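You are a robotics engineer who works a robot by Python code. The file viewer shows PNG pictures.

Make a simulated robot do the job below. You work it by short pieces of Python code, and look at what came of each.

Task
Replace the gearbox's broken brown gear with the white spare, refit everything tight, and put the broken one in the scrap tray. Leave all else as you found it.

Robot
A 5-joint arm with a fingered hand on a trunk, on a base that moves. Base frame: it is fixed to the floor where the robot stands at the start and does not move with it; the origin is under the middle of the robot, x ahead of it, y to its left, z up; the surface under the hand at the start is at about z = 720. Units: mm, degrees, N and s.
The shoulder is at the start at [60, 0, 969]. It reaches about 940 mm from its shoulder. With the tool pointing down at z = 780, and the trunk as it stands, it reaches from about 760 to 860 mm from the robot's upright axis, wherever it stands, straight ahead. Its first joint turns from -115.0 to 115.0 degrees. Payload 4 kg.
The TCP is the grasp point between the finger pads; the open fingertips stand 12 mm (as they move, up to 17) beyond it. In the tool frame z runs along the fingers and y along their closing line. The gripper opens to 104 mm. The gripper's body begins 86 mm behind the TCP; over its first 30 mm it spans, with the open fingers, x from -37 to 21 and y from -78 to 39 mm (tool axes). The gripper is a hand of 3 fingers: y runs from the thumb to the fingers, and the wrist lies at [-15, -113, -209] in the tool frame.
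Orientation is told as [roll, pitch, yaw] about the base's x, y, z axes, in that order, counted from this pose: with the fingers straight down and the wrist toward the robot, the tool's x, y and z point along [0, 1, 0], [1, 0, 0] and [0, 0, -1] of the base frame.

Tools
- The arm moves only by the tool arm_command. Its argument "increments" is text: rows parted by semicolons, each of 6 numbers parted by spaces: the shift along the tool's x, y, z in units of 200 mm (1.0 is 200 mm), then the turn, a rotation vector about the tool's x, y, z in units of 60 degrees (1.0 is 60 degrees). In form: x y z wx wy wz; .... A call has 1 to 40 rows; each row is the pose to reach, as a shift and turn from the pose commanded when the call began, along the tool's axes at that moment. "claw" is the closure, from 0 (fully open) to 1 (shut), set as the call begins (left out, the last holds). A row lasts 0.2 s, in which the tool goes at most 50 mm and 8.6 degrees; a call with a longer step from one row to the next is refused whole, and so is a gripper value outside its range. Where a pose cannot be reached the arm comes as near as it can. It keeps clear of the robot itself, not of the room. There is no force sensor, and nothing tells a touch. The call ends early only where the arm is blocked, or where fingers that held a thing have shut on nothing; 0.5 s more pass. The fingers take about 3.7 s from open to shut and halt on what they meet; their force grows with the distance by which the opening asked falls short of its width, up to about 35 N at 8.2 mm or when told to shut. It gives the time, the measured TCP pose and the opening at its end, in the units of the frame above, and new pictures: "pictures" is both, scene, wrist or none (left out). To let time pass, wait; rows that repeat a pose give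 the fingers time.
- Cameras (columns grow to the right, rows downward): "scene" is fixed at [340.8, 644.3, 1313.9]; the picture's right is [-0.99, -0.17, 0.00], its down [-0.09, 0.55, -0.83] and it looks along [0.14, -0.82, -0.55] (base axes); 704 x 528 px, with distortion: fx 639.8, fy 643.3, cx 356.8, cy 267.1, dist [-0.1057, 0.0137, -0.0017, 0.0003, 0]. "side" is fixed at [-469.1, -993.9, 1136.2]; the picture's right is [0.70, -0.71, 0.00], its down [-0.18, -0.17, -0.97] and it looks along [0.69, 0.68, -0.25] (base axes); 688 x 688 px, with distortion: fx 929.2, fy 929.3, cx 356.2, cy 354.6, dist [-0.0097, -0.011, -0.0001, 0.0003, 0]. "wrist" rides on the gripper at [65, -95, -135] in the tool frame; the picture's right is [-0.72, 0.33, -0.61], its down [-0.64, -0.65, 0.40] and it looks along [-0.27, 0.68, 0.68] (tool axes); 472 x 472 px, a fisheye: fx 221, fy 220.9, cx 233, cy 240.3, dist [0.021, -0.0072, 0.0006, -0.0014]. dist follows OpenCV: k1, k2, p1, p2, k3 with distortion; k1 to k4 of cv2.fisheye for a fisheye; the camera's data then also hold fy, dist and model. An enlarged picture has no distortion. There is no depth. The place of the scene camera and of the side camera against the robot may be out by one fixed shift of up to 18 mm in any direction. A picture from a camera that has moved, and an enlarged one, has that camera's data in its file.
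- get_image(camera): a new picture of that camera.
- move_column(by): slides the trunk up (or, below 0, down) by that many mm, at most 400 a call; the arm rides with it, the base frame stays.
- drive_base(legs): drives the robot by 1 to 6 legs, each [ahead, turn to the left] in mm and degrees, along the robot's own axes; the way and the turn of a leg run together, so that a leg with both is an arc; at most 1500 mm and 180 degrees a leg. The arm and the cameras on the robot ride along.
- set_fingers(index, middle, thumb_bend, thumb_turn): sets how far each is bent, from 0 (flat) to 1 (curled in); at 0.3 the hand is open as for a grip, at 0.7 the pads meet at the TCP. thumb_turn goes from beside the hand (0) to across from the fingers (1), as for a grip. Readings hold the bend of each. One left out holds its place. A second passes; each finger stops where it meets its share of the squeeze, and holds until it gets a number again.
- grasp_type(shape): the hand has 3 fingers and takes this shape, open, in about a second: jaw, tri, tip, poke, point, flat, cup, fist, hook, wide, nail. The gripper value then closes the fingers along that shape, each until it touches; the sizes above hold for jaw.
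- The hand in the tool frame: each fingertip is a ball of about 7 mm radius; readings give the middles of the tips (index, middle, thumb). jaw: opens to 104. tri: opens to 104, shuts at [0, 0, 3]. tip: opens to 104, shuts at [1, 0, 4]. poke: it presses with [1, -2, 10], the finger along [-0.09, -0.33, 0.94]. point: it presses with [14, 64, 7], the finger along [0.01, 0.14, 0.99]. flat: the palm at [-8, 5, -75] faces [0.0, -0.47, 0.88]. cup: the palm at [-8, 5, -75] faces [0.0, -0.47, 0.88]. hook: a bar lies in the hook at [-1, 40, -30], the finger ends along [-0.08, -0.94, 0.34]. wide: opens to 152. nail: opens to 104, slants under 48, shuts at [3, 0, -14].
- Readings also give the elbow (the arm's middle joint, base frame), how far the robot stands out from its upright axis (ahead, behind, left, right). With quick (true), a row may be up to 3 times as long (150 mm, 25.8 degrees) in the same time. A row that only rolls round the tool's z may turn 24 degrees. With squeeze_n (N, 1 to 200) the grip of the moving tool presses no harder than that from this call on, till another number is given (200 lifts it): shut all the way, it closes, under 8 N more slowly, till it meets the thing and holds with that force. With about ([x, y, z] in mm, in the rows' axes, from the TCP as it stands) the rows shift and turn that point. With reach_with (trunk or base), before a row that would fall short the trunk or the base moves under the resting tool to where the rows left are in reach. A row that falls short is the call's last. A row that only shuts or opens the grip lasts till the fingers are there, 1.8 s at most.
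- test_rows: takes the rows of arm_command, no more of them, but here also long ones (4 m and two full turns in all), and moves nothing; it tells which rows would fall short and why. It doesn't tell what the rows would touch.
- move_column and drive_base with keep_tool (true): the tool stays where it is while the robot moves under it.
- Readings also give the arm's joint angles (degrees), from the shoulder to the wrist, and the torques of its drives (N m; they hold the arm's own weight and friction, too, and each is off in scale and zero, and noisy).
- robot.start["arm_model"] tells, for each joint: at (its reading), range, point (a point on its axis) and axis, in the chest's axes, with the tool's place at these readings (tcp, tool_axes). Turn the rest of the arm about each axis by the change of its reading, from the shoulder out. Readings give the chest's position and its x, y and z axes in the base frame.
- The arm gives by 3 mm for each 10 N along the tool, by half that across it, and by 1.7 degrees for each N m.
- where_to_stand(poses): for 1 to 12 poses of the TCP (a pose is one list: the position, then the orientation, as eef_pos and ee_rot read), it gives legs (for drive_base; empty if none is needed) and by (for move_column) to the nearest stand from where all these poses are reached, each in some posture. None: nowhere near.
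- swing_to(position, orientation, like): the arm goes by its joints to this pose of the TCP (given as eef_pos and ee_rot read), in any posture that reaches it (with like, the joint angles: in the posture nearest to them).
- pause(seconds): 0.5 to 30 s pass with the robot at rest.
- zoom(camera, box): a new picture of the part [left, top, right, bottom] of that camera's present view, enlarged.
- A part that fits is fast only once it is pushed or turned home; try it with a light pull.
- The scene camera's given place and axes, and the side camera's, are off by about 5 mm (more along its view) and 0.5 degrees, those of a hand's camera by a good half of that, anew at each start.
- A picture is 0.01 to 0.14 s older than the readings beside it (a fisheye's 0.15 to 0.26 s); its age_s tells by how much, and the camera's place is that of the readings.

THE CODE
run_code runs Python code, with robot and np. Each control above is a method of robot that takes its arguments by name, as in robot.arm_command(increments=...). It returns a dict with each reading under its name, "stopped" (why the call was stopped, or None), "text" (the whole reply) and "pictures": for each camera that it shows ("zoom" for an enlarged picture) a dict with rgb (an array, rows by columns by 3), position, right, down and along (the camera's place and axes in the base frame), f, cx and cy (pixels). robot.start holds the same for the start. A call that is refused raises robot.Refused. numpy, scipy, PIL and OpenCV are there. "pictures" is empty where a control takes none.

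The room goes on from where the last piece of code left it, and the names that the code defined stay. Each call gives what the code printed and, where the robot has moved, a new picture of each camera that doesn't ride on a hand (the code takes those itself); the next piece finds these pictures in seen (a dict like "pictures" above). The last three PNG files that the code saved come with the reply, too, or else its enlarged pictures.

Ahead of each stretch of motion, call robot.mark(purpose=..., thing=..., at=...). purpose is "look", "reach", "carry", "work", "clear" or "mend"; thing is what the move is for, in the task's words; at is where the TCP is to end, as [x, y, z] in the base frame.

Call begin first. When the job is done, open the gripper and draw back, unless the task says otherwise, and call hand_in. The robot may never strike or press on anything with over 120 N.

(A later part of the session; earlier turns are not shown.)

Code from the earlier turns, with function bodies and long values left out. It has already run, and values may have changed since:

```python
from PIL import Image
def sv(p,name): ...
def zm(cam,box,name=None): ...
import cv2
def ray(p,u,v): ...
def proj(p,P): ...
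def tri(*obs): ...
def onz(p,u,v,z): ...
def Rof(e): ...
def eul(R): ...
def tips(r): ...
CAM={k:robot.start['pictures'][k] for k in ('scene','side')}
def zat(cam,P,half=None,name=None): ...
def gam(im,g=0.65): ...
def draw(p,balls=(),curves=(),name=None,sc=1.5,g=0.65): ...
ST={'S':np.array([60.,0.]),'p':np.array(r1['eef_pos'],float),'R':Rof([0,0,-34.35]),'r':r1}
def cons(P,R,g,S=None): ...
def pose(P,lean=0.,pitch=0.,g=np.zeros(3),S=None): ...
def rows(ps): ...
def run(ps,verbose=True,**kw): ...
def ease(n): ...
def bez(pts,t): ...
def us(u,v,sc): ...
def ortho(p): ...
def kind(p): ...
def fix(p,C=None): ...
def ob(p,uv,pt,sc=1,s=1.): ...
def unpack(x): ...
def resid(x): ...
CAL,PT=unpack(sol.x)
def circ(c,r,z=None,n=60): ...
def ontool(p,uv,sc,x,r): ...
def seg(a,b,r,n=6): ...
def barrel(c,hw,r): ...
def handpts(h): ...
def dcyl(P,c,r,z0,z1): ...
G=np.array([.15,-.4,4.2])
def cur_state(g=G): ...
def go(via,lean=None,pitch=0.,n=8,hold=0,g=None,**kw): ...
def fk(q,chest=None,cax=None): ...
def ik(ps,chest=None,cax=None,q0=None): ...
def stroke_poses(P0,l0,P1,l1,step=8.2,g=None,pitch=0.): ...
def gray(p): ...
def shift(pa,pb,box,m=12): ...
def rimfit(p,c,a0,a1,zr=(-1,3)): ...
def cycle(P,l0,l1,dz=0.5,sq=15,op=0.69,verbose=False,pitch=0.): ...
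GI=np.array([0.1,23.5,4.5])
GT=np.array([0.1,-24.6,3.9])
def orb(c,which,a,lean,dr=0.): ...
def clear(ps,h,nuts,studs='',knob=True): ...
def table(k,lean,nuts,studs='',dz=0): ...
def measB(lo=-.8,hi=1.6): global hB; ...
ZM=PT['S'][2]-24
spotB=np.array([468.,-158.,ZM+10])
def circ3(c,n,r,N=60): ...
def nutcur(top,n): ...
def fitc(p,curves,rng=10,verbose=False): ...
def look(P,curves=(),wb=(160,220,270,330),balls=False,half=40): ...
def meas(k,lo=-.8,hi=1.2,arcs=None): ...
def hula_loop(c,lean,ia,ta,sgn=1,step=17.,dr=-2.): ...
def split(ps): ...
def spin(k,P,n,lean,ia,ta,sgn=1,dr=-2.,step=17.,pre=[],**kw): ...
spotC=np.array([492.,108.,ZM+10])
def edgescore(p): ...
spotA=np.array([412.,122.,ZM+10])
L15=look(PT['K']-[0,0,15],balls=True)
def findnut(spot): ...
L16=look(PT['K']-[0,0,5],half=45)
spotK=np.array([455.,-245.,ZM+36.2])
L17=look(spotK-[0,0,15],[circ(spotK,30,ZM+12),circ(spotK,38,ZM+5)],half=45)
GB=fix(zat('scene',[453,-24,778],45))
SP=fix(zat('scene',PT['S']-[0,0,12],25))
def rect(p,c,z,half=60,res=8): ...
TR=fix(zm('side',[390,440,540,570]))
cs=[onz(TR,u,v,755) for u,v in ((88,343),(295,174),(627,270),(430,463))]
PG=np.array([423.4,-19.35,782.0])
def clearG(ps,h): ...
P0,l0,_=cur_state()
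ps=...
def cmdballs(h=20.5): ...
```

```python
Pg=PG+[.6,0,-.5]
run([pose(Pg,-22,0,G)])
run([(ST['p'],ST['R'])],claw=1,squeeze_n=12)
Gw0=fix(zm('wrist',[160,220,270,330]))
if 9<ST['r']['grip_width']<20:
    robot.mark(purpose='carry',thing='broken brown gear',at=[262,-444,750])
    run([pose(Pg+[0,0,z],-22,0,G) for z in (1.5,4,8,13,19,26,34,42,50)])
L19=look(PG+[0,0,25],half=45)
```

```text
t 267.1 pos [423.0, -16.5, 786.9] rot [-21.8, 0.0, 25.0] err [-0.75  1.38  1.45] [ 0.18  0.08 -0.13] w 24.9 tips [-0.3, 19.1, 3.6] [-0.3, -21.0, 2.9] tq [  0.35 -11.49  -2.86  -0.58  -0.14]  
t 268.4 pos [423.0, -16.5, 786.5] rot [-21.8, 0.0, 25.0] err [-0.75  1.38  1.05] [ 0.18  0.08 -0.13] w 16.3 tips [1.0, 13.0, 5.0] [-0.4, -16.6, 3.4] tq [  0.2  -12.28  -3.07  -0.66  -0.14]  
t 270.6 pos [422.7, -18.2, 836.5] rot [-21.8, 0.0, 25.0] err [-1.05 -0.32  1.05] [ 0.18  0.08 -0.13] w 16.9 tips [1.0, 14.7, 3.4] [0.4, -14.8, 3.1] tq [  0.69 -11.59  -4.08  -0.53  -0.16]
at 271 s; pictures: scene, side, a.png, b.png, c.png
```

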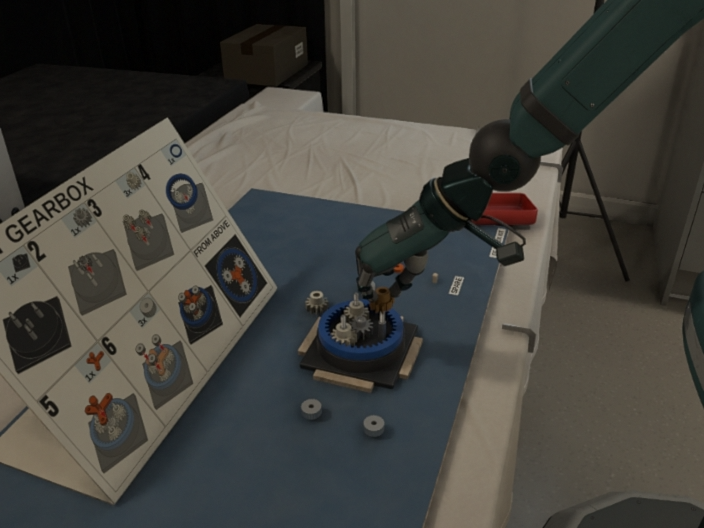

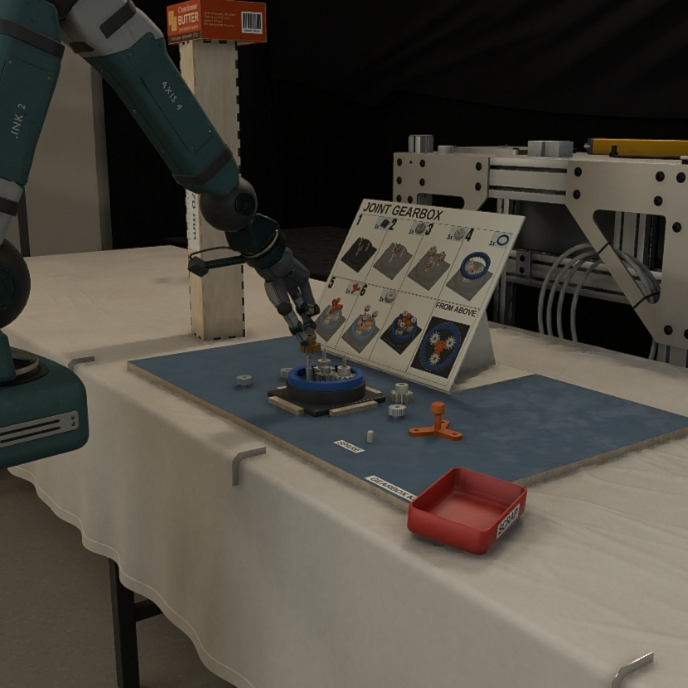

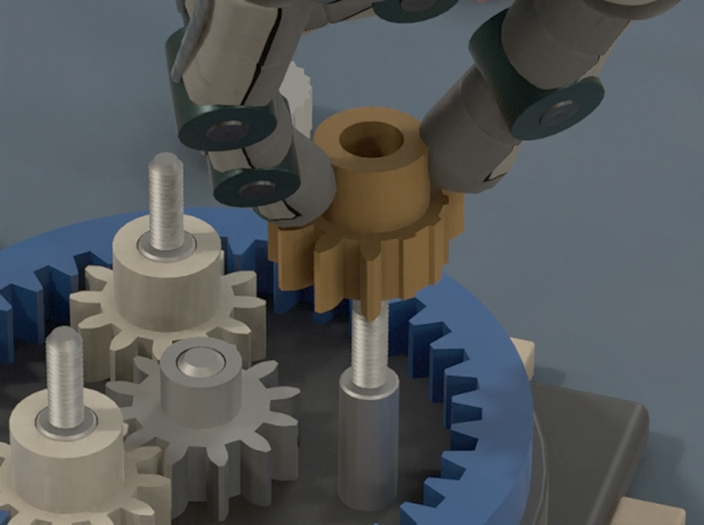

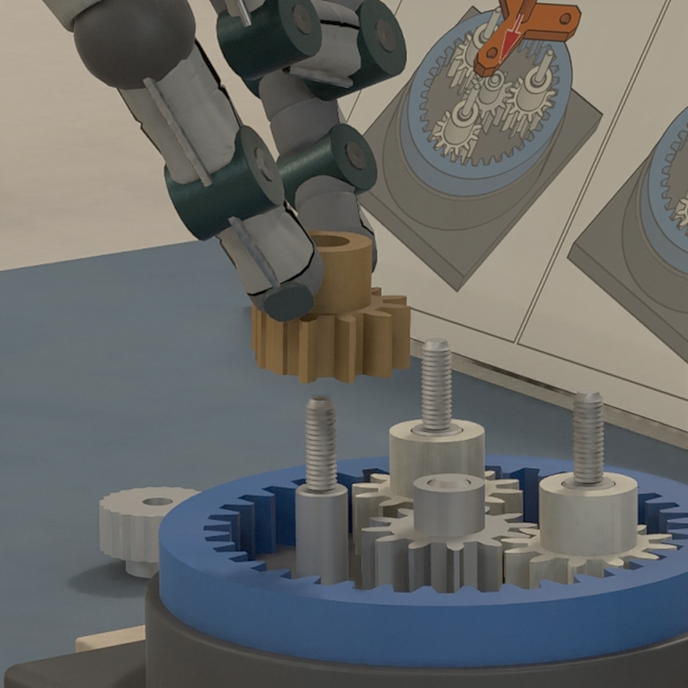

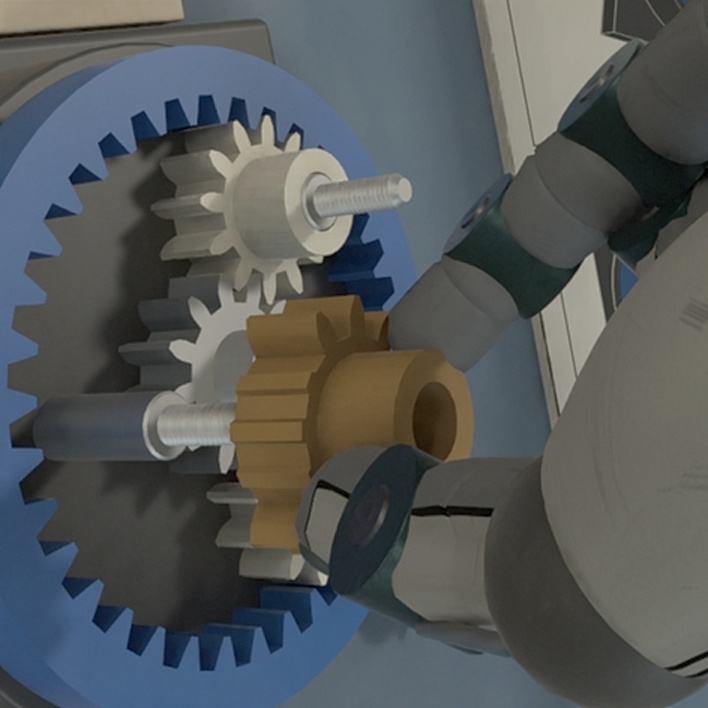

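```python
spotT=np.array([263.,-443.,744.])
P0,l0,_=cur_state()
ps=[pose(bez([P0,P0+[-15,-25,25],spotT+[30,80,130],spotT+[0,0,70],spotT+[0,0,10]],t),-22,0,G) for t in ease(17)]
print(robot.test_rows(increments=rows(ps))['text'])
run(split(ps))
L20=look(spotT-[0,0,5],half=62,wb=(110,170,330,390))
```

```text
every row is in reach
fingertips at the last pose, as now bent (base frame): [[276.0, -448.0, 752.0], [267.0, -429.0, 813.0], [250.0, -436.0, 753.0]]
t 275.1 pos [263.6, -440.9, 756.8] rot [-21.7, 0.4, -27.2] err [-0.41  1.01 -1.15] [0.45 0.22 0.05] w 14.4 tips [1.9, 12.6, 4.5] [0.6, -16.0, 2.7] tq [  0.43 -15.02  -2.88  -0.65  -0.23]
at 275 s; pictures: scene, side, a.png, b.png, c.png
```

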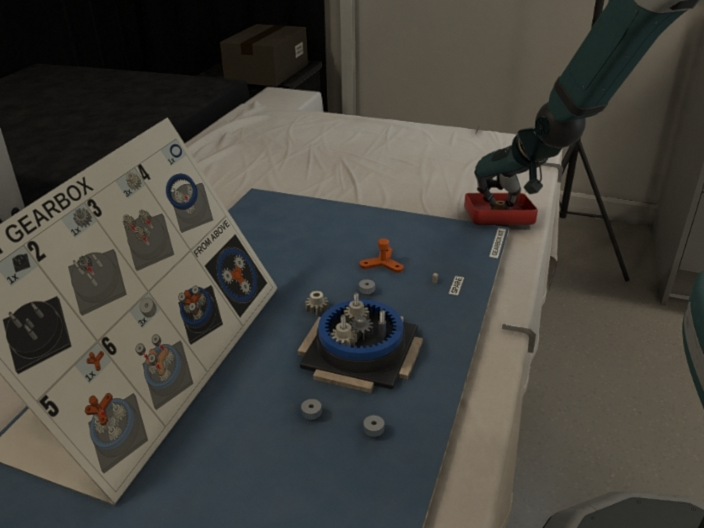

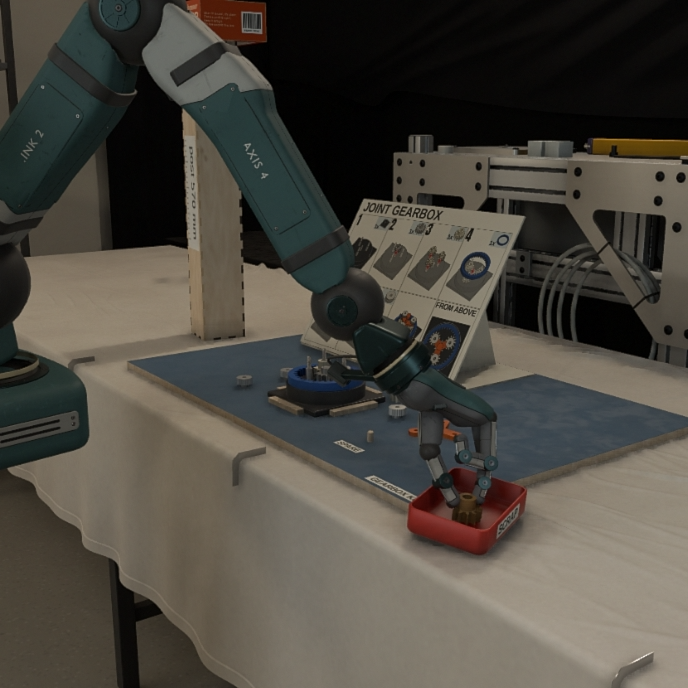

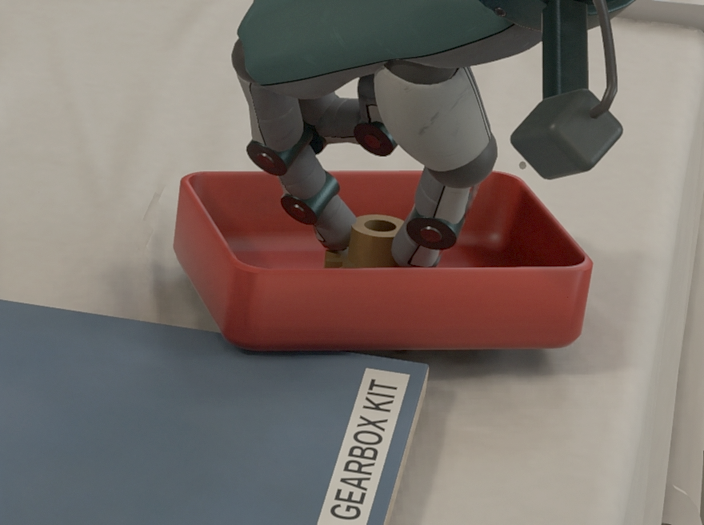

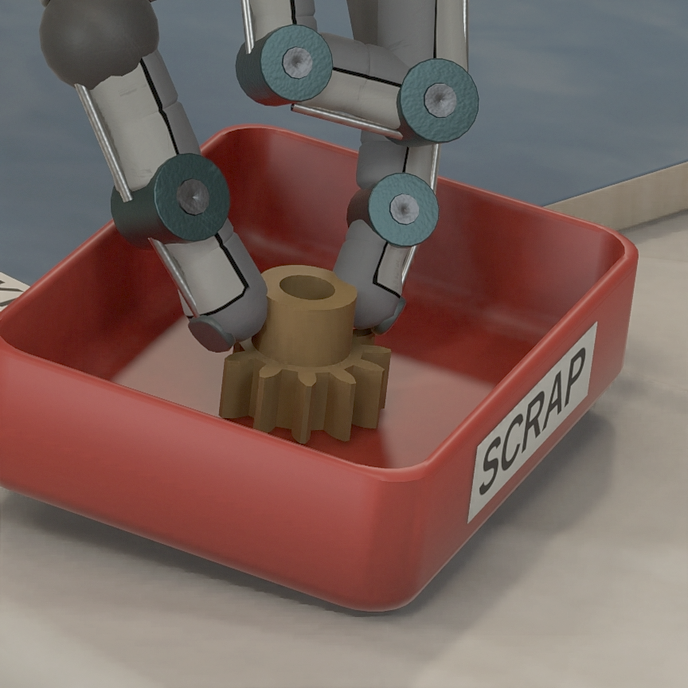

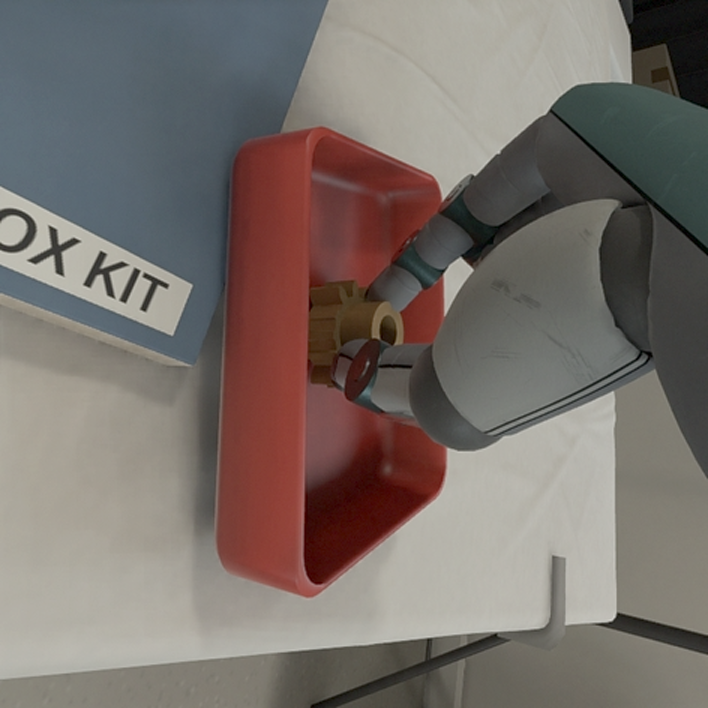

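```python
s,d,wz=L20
print('rim',tri((s,238,265),(d,237,127)),tri((s,184,175),(d,632,243)),tri((s,513,173),(d,400,478)),sep='\n')
print('gear top',tri((s,380,225),(d,307.5,287)))
print('near right corner',tri((s,589,264),(wz,*us(310,595,1.5))),tri((s,575,343),(wz,*us(219,560,1.5))))
print('near left corner',tri((s,238,265),(wz,*us(320,128,1.5))),tri((s,232,343),(wz,*us(240,148,1.5))))
TR2=fix(zm('side',[390,440,540,570]));print(shift(TR,TR2,(380,340,640,590)))
draw(TR2,[],[],'a.png',1.3);draw(fix(zm('scene',[450,175,550,250])),[],[],'b.png',1.3);
```

```text
rim
(array([ 306.34, -391.49,  762.23]), [array([ 0.93, -0.56,  0.99]), array([-0.93,  0.56, -0.99])])
(array([ 326.49, -472.96,  753.31]), [array([-0.11,  0.07, -0.13]), array([ 0.11, -0.07,  0.13])])
(array([ 214.94, -500.77,  749.23]), [array([-0.29,  0.17, -0.29]), array([ 0.29, -0.17,  0.29])])
gear top (array([ 261.15, -443.68,  754.91]), [array([-0.23,  0.14, -0.23]), array([ 0.23, -0.14,  0.23])])
near right corner (array([ 195.  , -420.02,  758.28]), [array([ 0.07,  0.01, -0.04]), array([-0.07, -0.01,  0.04])]) (array([ 196.71, -414.94,  731.33]), [array([-0.76, -0.03,  0.24]), array([ 0.76,  0.03, -0.24])])
near left corner (array([ 306.91, -394.99,  761.08]), [array([ 0.27, -0.25,  0.45]), array([-0.27,  0.25, -0.45])]) (array([ 305.64, -391.87,  733.38]), [array([ 0.88, -0.52,  0.89]), array([-0.88,  0.52, -0.89])])
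[0.02 0.04 0.88]
at 275 s; pictures: a.png, b.png
```

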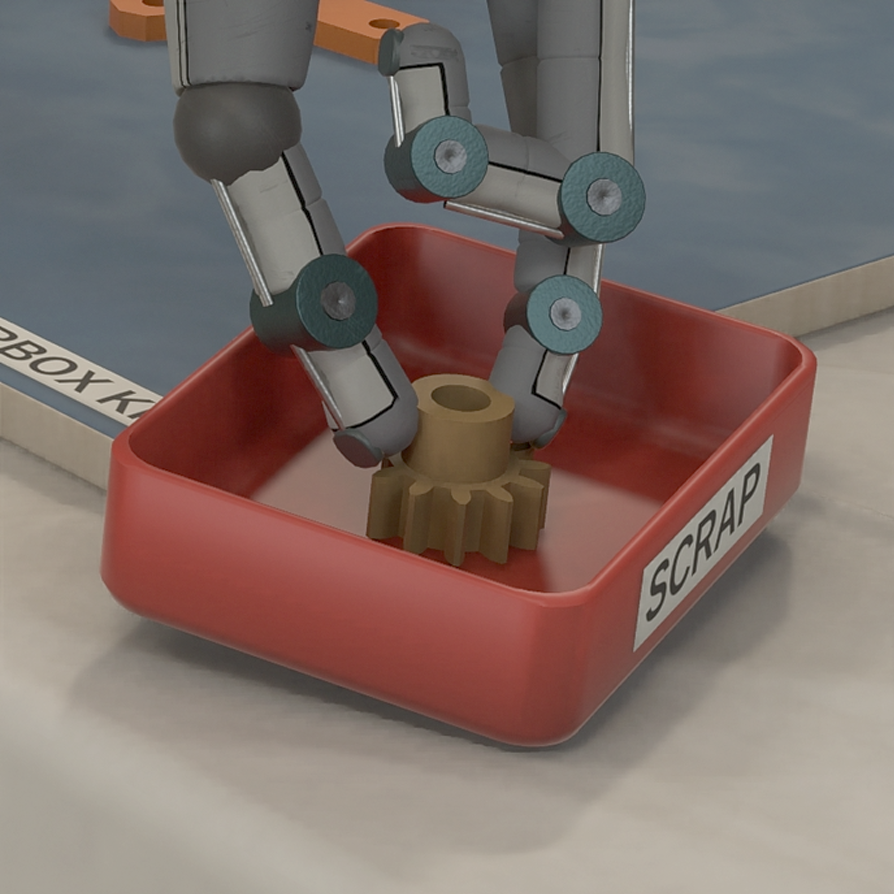

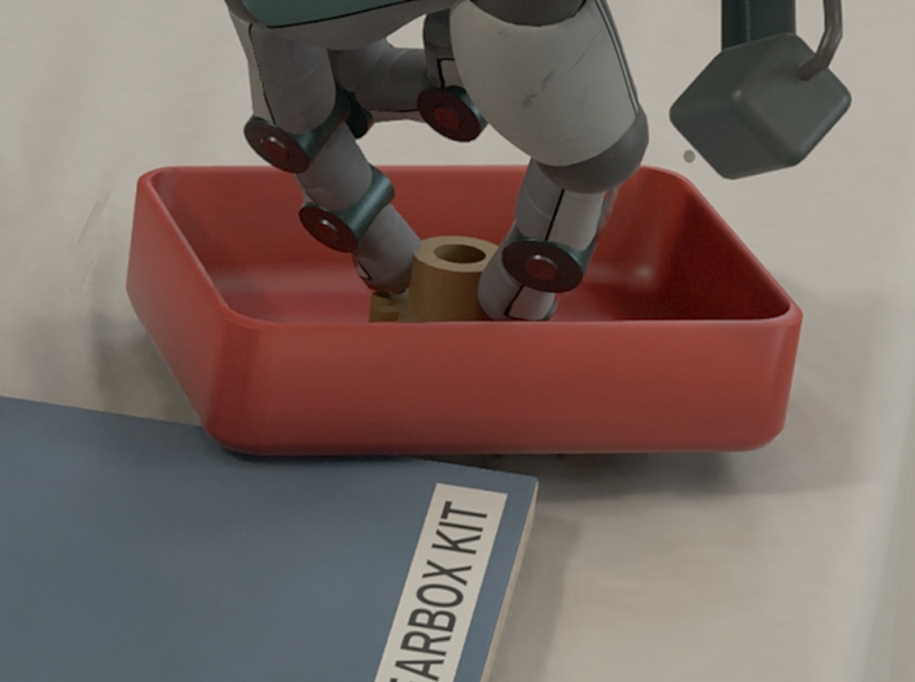

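```python
P0,l0,_=cur_state()
run([pose(P0+[0,0,-1.2],-22,0,G)])
robot.mark(purpose='clear',thing='broken brown gear',at=(P0+[0,0,50]).tolist())
run([(ST['p'],ST['R'])],claw=.74)
PS=PT['S']-[0,0,3.3]
robot.mark(purpose='reach',thing='white spare gear',at=pose(PS,-27,0,G)[0].tolist())
P0,l0,_=cur_state()
ps=[pose(bez([P0,P0+[0,0,70],P0+[20,25,140],PS+[-10,-30,140],PS+[0,0,50],PS+[0,0,0.5]],t),l0+(-27-l0)*t,0,G) for t in ease(19)]
print([round(clear(p,22,'','ABC',False)) for p in ps]);print(np.array([p[0] for p in ps]).round().T)
run(split(ps))
def cmdballs(h=21.5): return [(ST['p']+ST['R']@(GI-[0,24-h,0]),7.2),(ST['p']+ST['R']@(GT+[0,24-h,0]),8)]
L21=look(PS,[circ(PT['S'],9.7)],balls=True)
```

```text
t 275.6 pos [263.0, -440.6, 754.7] rot [-21.8, 0.3, -27.3] err [-1.01  1.31 -2.05] [ 0.32  0.17 -0.05] w 14.5 tips [1.9, 12.6, 4.5] [0.6, -16.0, 2.7] tq [ -0.07 -13.9   -2.57  -0.37  -0.14]  
t 276.7 pos [264.0, -441.6, 754.6] rot [-21.7, 0.3, -27.2] err [-0.01  0.31 -2.15] [0.4  0.13 0.05] w 27.8 tips [-0.5, 20.9, 4.0] [-0.6, -22.1, 2.6] tq [  0.17 -15.76  -3.53  -0.66  -0.2 ]  
[385, 385, 384, 381, 370, 351, 320, 280, 233, 182, 137, 105, 81, 61, 46, 37, 32, 29, 28]
[[ 264.  264.  265.  269.  277.  292.  315.  346.  383.  421.  457.  487.  509.  522.  530.  532.  533.  534.  534.]
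 [-442. -442. -440. -436. -426. -408. -380. -342. -297. -250. -206. -168. -139. -120. -110. -105. -103. -103. -103.]
 [ 760.  768.  780.  796.  813.  831.  846.  857.  862.  861.  853.  839.  822.  804.  788.  774.  764.  758.  756.]]
t 281.8 pos [531.8, -103.3, 754.8] rot [-26.7, 0.3, 21.9] err [-1.71 -0.19 -1.24] [ 0.17  0.39 -0.26] w 27.9 tips [-0.5, 20.9, 4.0] [-0.6, -22.1, 2.6] tq [  0.22 -16.78  -3.33  -0.75  -0.12]
at 282 s; pictures: scene, side, a.png, b.png, c.png
```

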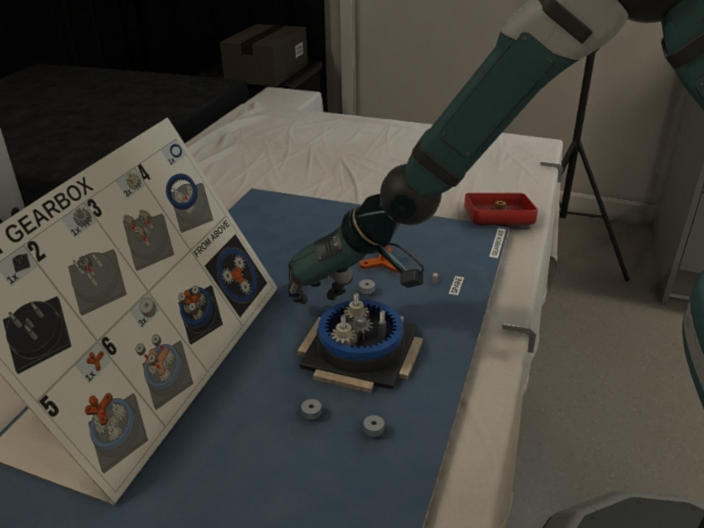

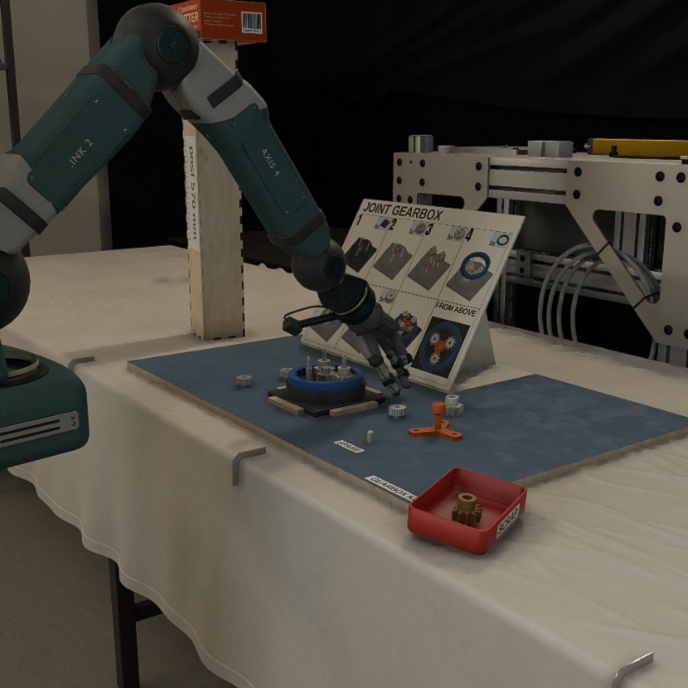

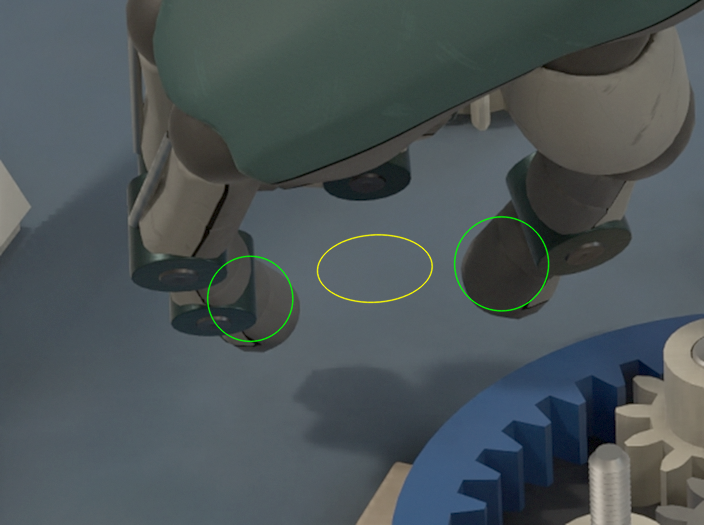

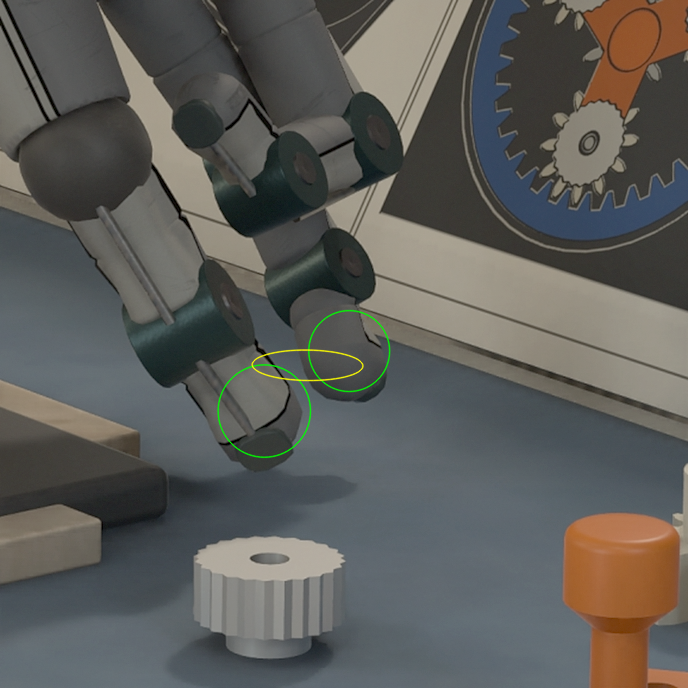

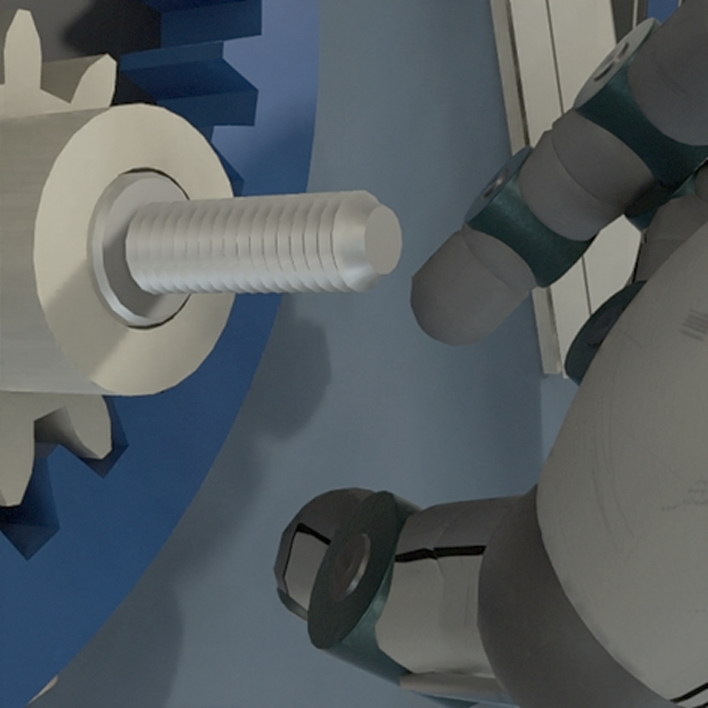

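```python
g=onz(fix(CAM['side']),453,397,755);print(g)
s=fix(zat('scene',g-[0,0,10],40));d=fix(zat('side',g-[0,0,10],40))
draw(s,[],[],'a.png',1.3);draw(d,[],[],'b.png',1.3)
w=robot.get_image(camera='wrist')['pictures']['wrist'];draw(w,[],[],'c.png',2);
findnut(spotA);findnut(spotC);findnut(spotB);
```

```text
[ 536.7  -201.61  755.  ]
[412.45 121.84 746.03] 1.1554617640298501
[491.72 107.84 746.03] 1.1589684761816763
[ 466.6  -156.96  746.03] 1.189531076836779
at 282 s; pictures: a.png, b.png, c.png
```

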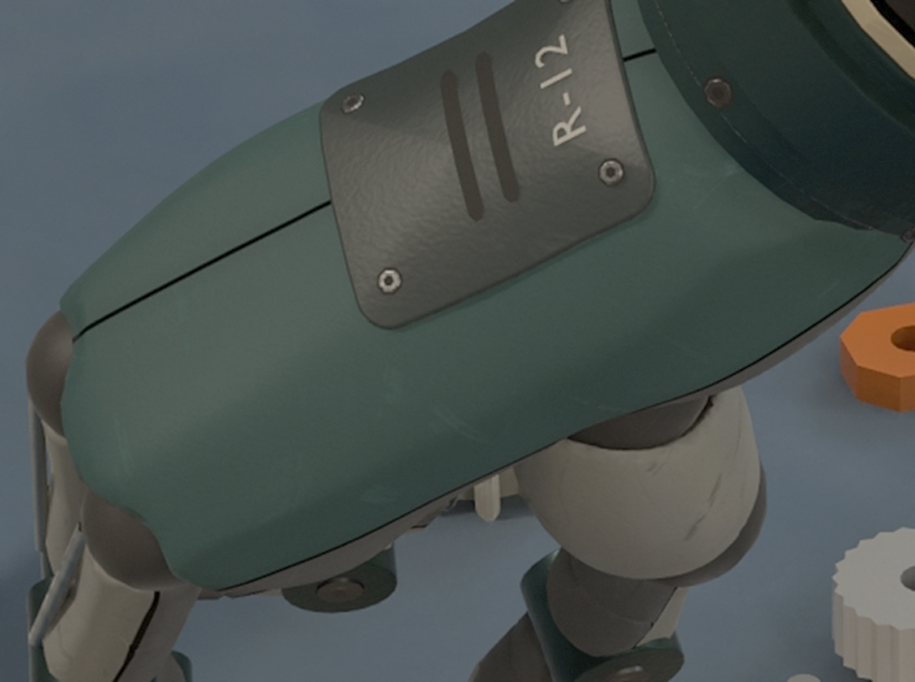

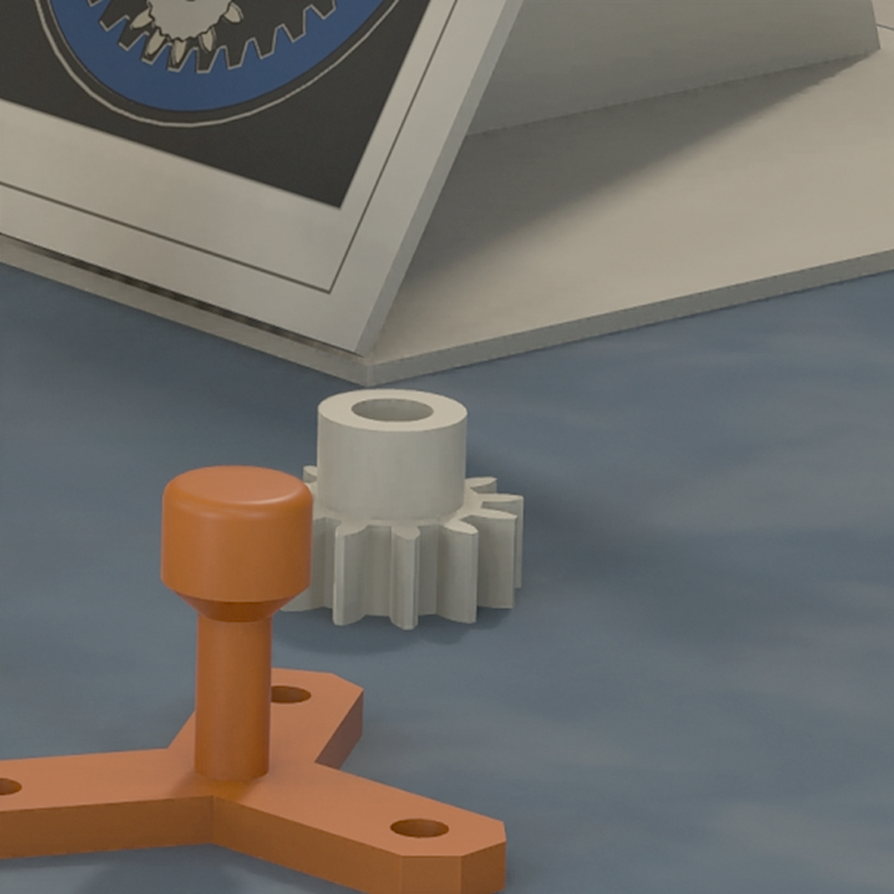

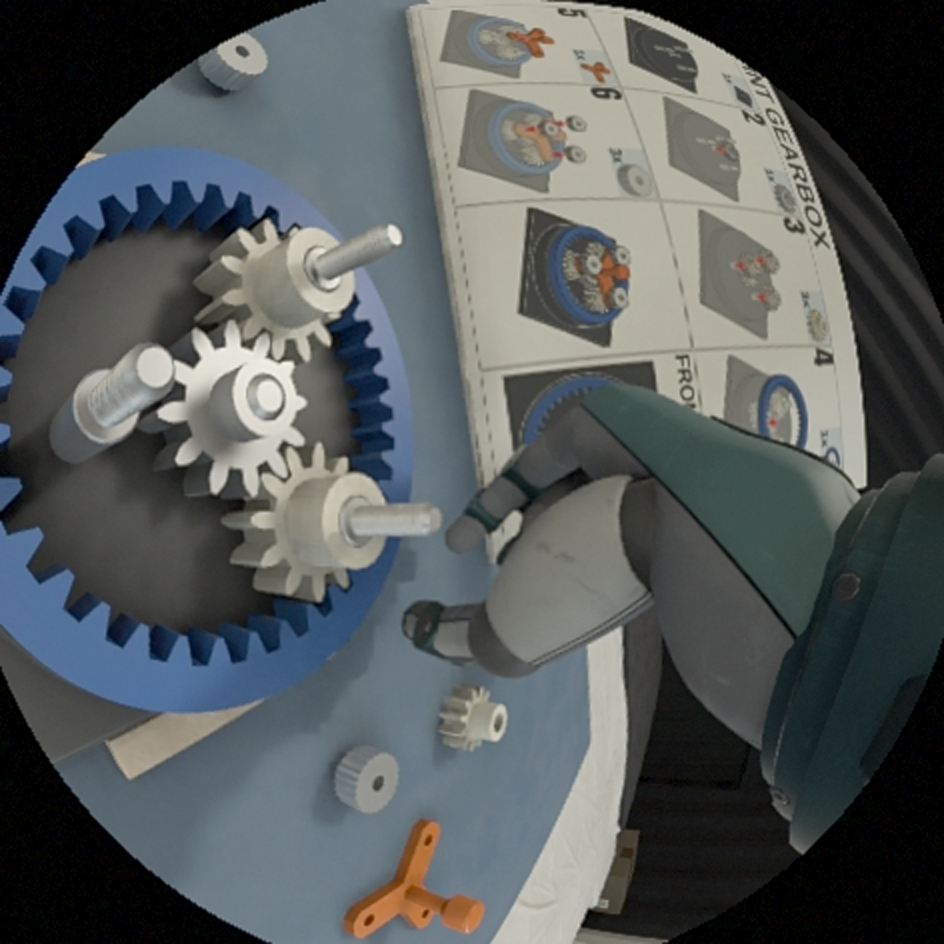

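```python
S2=onz(d,*us(392.5,409.5,1.3),755.0);print(S2)
wz=fix(zm('wrist',[205,330,265,390]));o,q=fitc(wz,[circ(S2,5.3),circ(S2,9.7)],40);print(o,q)
X,res=tri((d,*us(392.5,409.5,1.3)),(wz,*(proj(wz,S2)[0]+o)));print(X,res)
t=onz(s,*us(488,519,1.3),731.);print('tooth',t,np.linalg.norm((t-S2)[:2]),np.degrees(np.arctan2(*(t-S2)[[1,0]])))
for uv in ((410,540),(341,537),(476,533),(515,517),(522,497)):
    t=onz(d,*us(*uv,1.3),743.);print(np.linalg.norm((t-S2)[:2]).round(1),np.degrees(np.arctan2(*(t-S2)[[1,0]])).round(1)%30)
for l in (-15,-27): print(l,eul(pose(S2,l,0,G)[1])[2],eul(pose(PG,l,0,G)[1])[2])
Image.fromarray(np.hstack([rect(d,S2,743,25,10),rect(wz,S2,743,25,10)])).save('a.png')
GB2=fix(zat('scene',[453,-24,778],45));Image.fromarray(rect(GB2,PT['K'],773)).save('b.png')
```

```text
[ 537.3  -199.53  755.  ]
[  0.2 -32.7] 1.3013929288479447
[ 540.7  -196.92  753.94] [array([-0.1 ,  0.03, -0.2 ]), array([ 0.1 , -0.03,  0.2 ])]
tooth [ 532.84 -182.35  731.  ] 17.74882517568518 104.55085190762804
17.9 17.099999999999994
18.4 19.099999999999994
17.7 17.099999999999994
17.2 16.799999999999997
17.1 16.6
-15 0.3896666628604226 16.8070092558896
-27 13.555379832163396 30.296941027645204
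at 282 s; pictures: a.png, b.png
```

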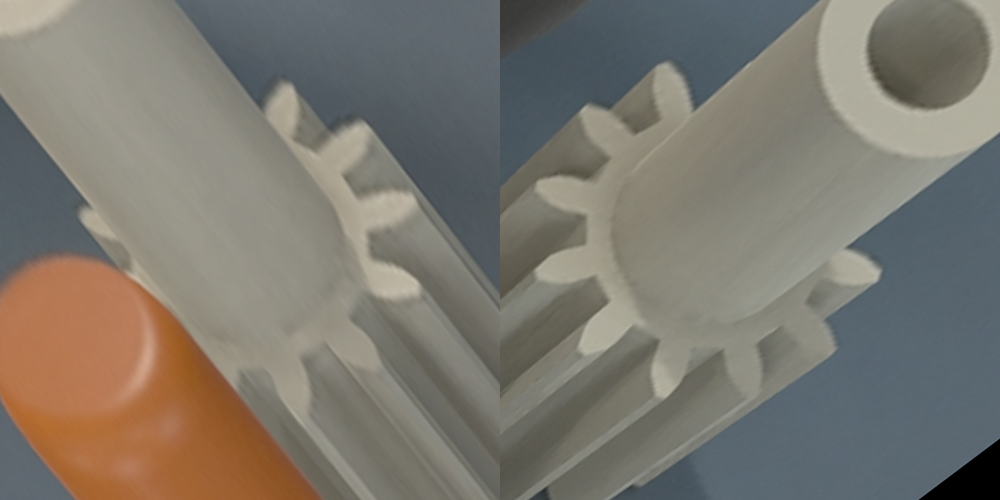

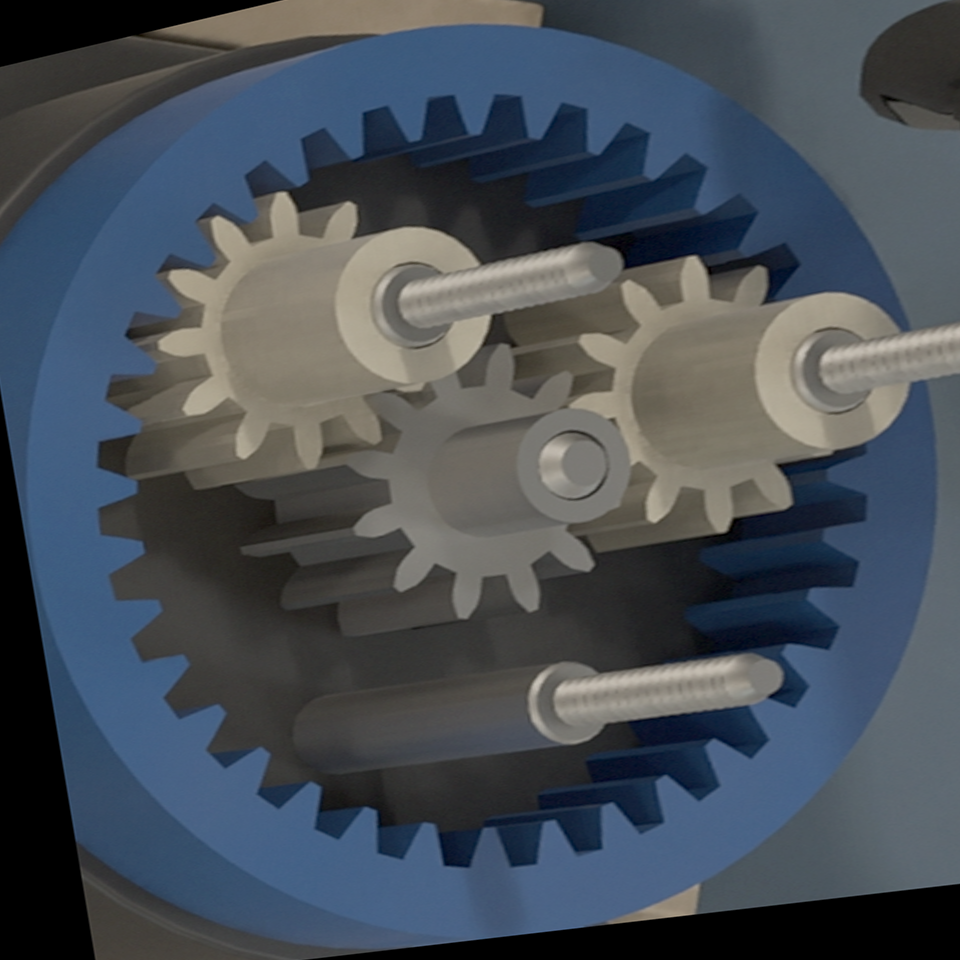

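```python
S2=np.array([537.5,-199.3,755.]);PS=S2+[.6,-.2,-2.6]
robot.mark(purpose='reach',thing='white spare gear',at=pose(PS,-19,0,G)[0].tolist())
P0,l0,_=cur_state()
ps=[pose(bez([P0,P0+[0,-20,30],PS+[0,5,50],PS],t),l0+(-19-l0)*t,0,G) for t in ease(9)]
run(split(ps))
L21=look(PS,[circ(S2,9.7)],balls=True)
```

```text
t 283.9 pos [538.1, -197.6, 755.4] rot [-18.8, 0.5, 5.2] err [-0.29  0.64 -1.02] [ 0.15  0.52 -0.01] w 27.9 tips [-0.5, 20.9, 4.0] [-0.6, -22.1, 2.6] tq [  0.3  -18.54  -4.27  -0.71  -0.24]
at 284 s; pictures: scene, side, a.png, b.png, c.png
```

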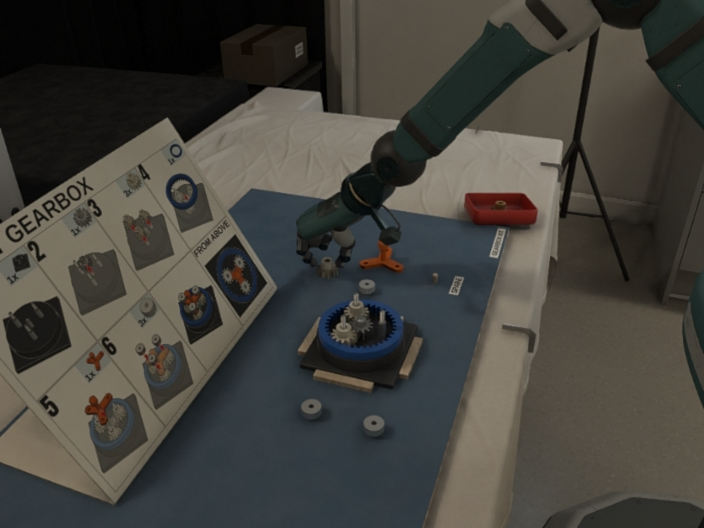

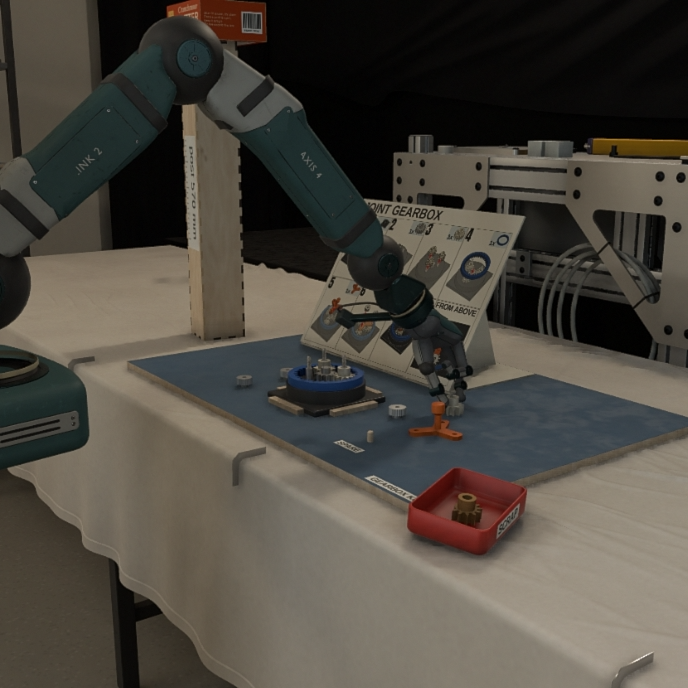

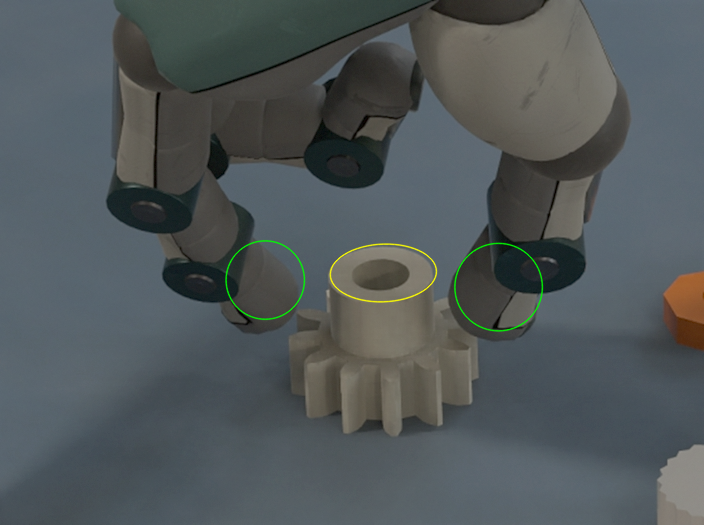

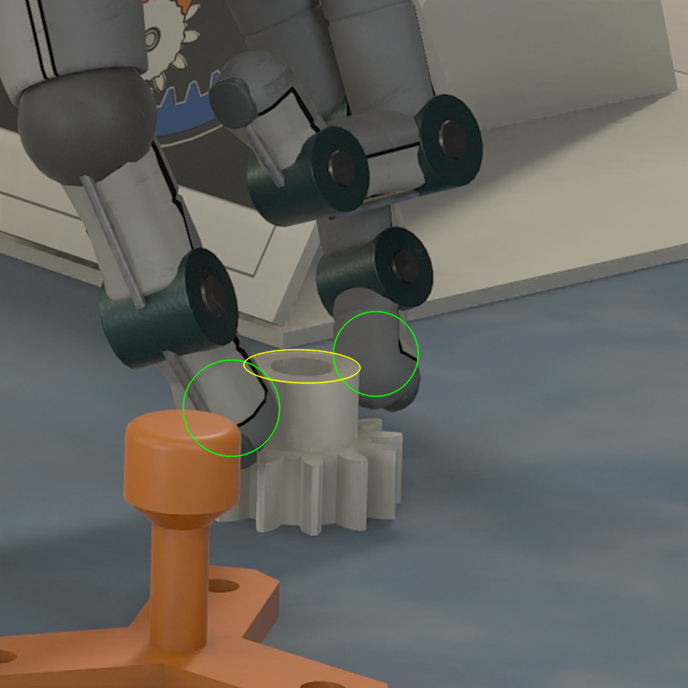

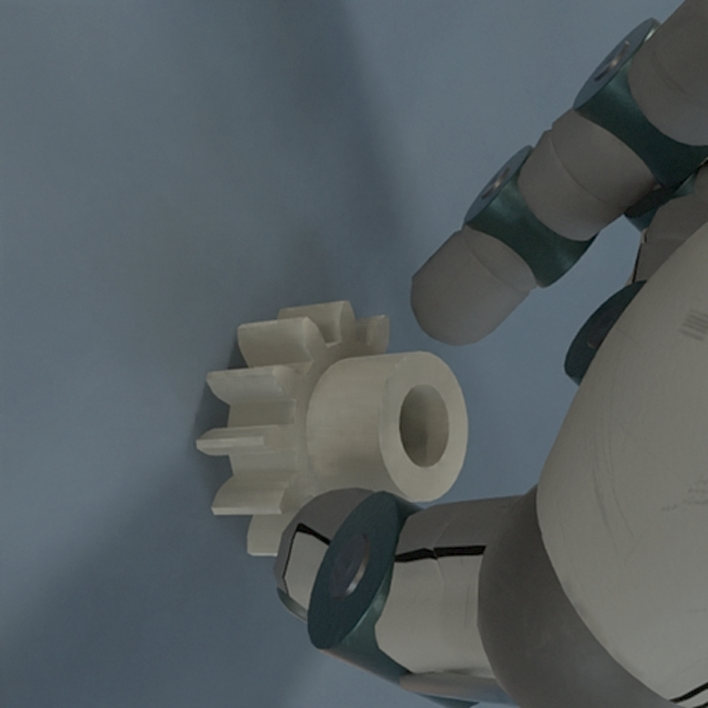

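```python
run([pose(PS+[0,0,.8],-19,0,G)]*2,claw=1,squeeze_n=12)
if ST['r']['grip_width']>19: run([(ST['p'],ST['R'])])
if 9<ST['r']['grip_width']<19:
    robot.mark(purpose='carry',thing='white spare gear',at=pose(PG,-22,0,G)[0].tolist())
    P0,l0,_=cur_state();P1=PG+[0.3,0,47.5]
    ps=[pose(bez([P0,P0+[0,0,70],P0+[-20,30,125],P1+[5,-10,35],P1],t),-19-1.0*t,0,G) for t in ease(15)]
    print(np.array([p[0] for p in ps]).round().T)
    run(split(ps))
L22=look(PG+[0,0,25],[circ(PG,5.3,832.5),circ(PG,17.5,808.5)],half=42)
```

```text
t 285.6 pos [538.3, -197.8, 756.2] rot [-18.8, 0.5, 5.2] err [-0.09  0.44 -1.02] [ 0.15  0.52 -0.01] w 12.4 tips [0.0, 11.8, 3.9] [0.4, -14.6, 3.4] tq [  0.25 -18.09  -4.23  -0.68  -0.15]  
[[ 538.  538.  537.  534.  528.  518.  504.  488.  470.  453.  440.  430.  426.  424.  424.]
 [-198. -198. -196. -191. -182. -167. -146. -120.  -92.  -66.  -44.  -30.  -22.  -19.  -18.]
 [ 761.  771.  785.  802.  820.  837.  850.  857.  860.  858.  853.  846.  840.  835.  833.]]
t 288.9 pos [423.0, -18.8, 834.1] rot [-19.9, -0.1, 22.7] err [-0.56 -0.8   0.6 ] [ 0.13 -0.05 -0.18] w 12.3 tips [1.3, 12.1, 4.7] [0.4, -14.6, 3.4] tq [ -0.15 -10.83  -4.05  -0.63  -0.14]
at 289 s; pictures: scene, side, a.png, b.png, c.png
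```

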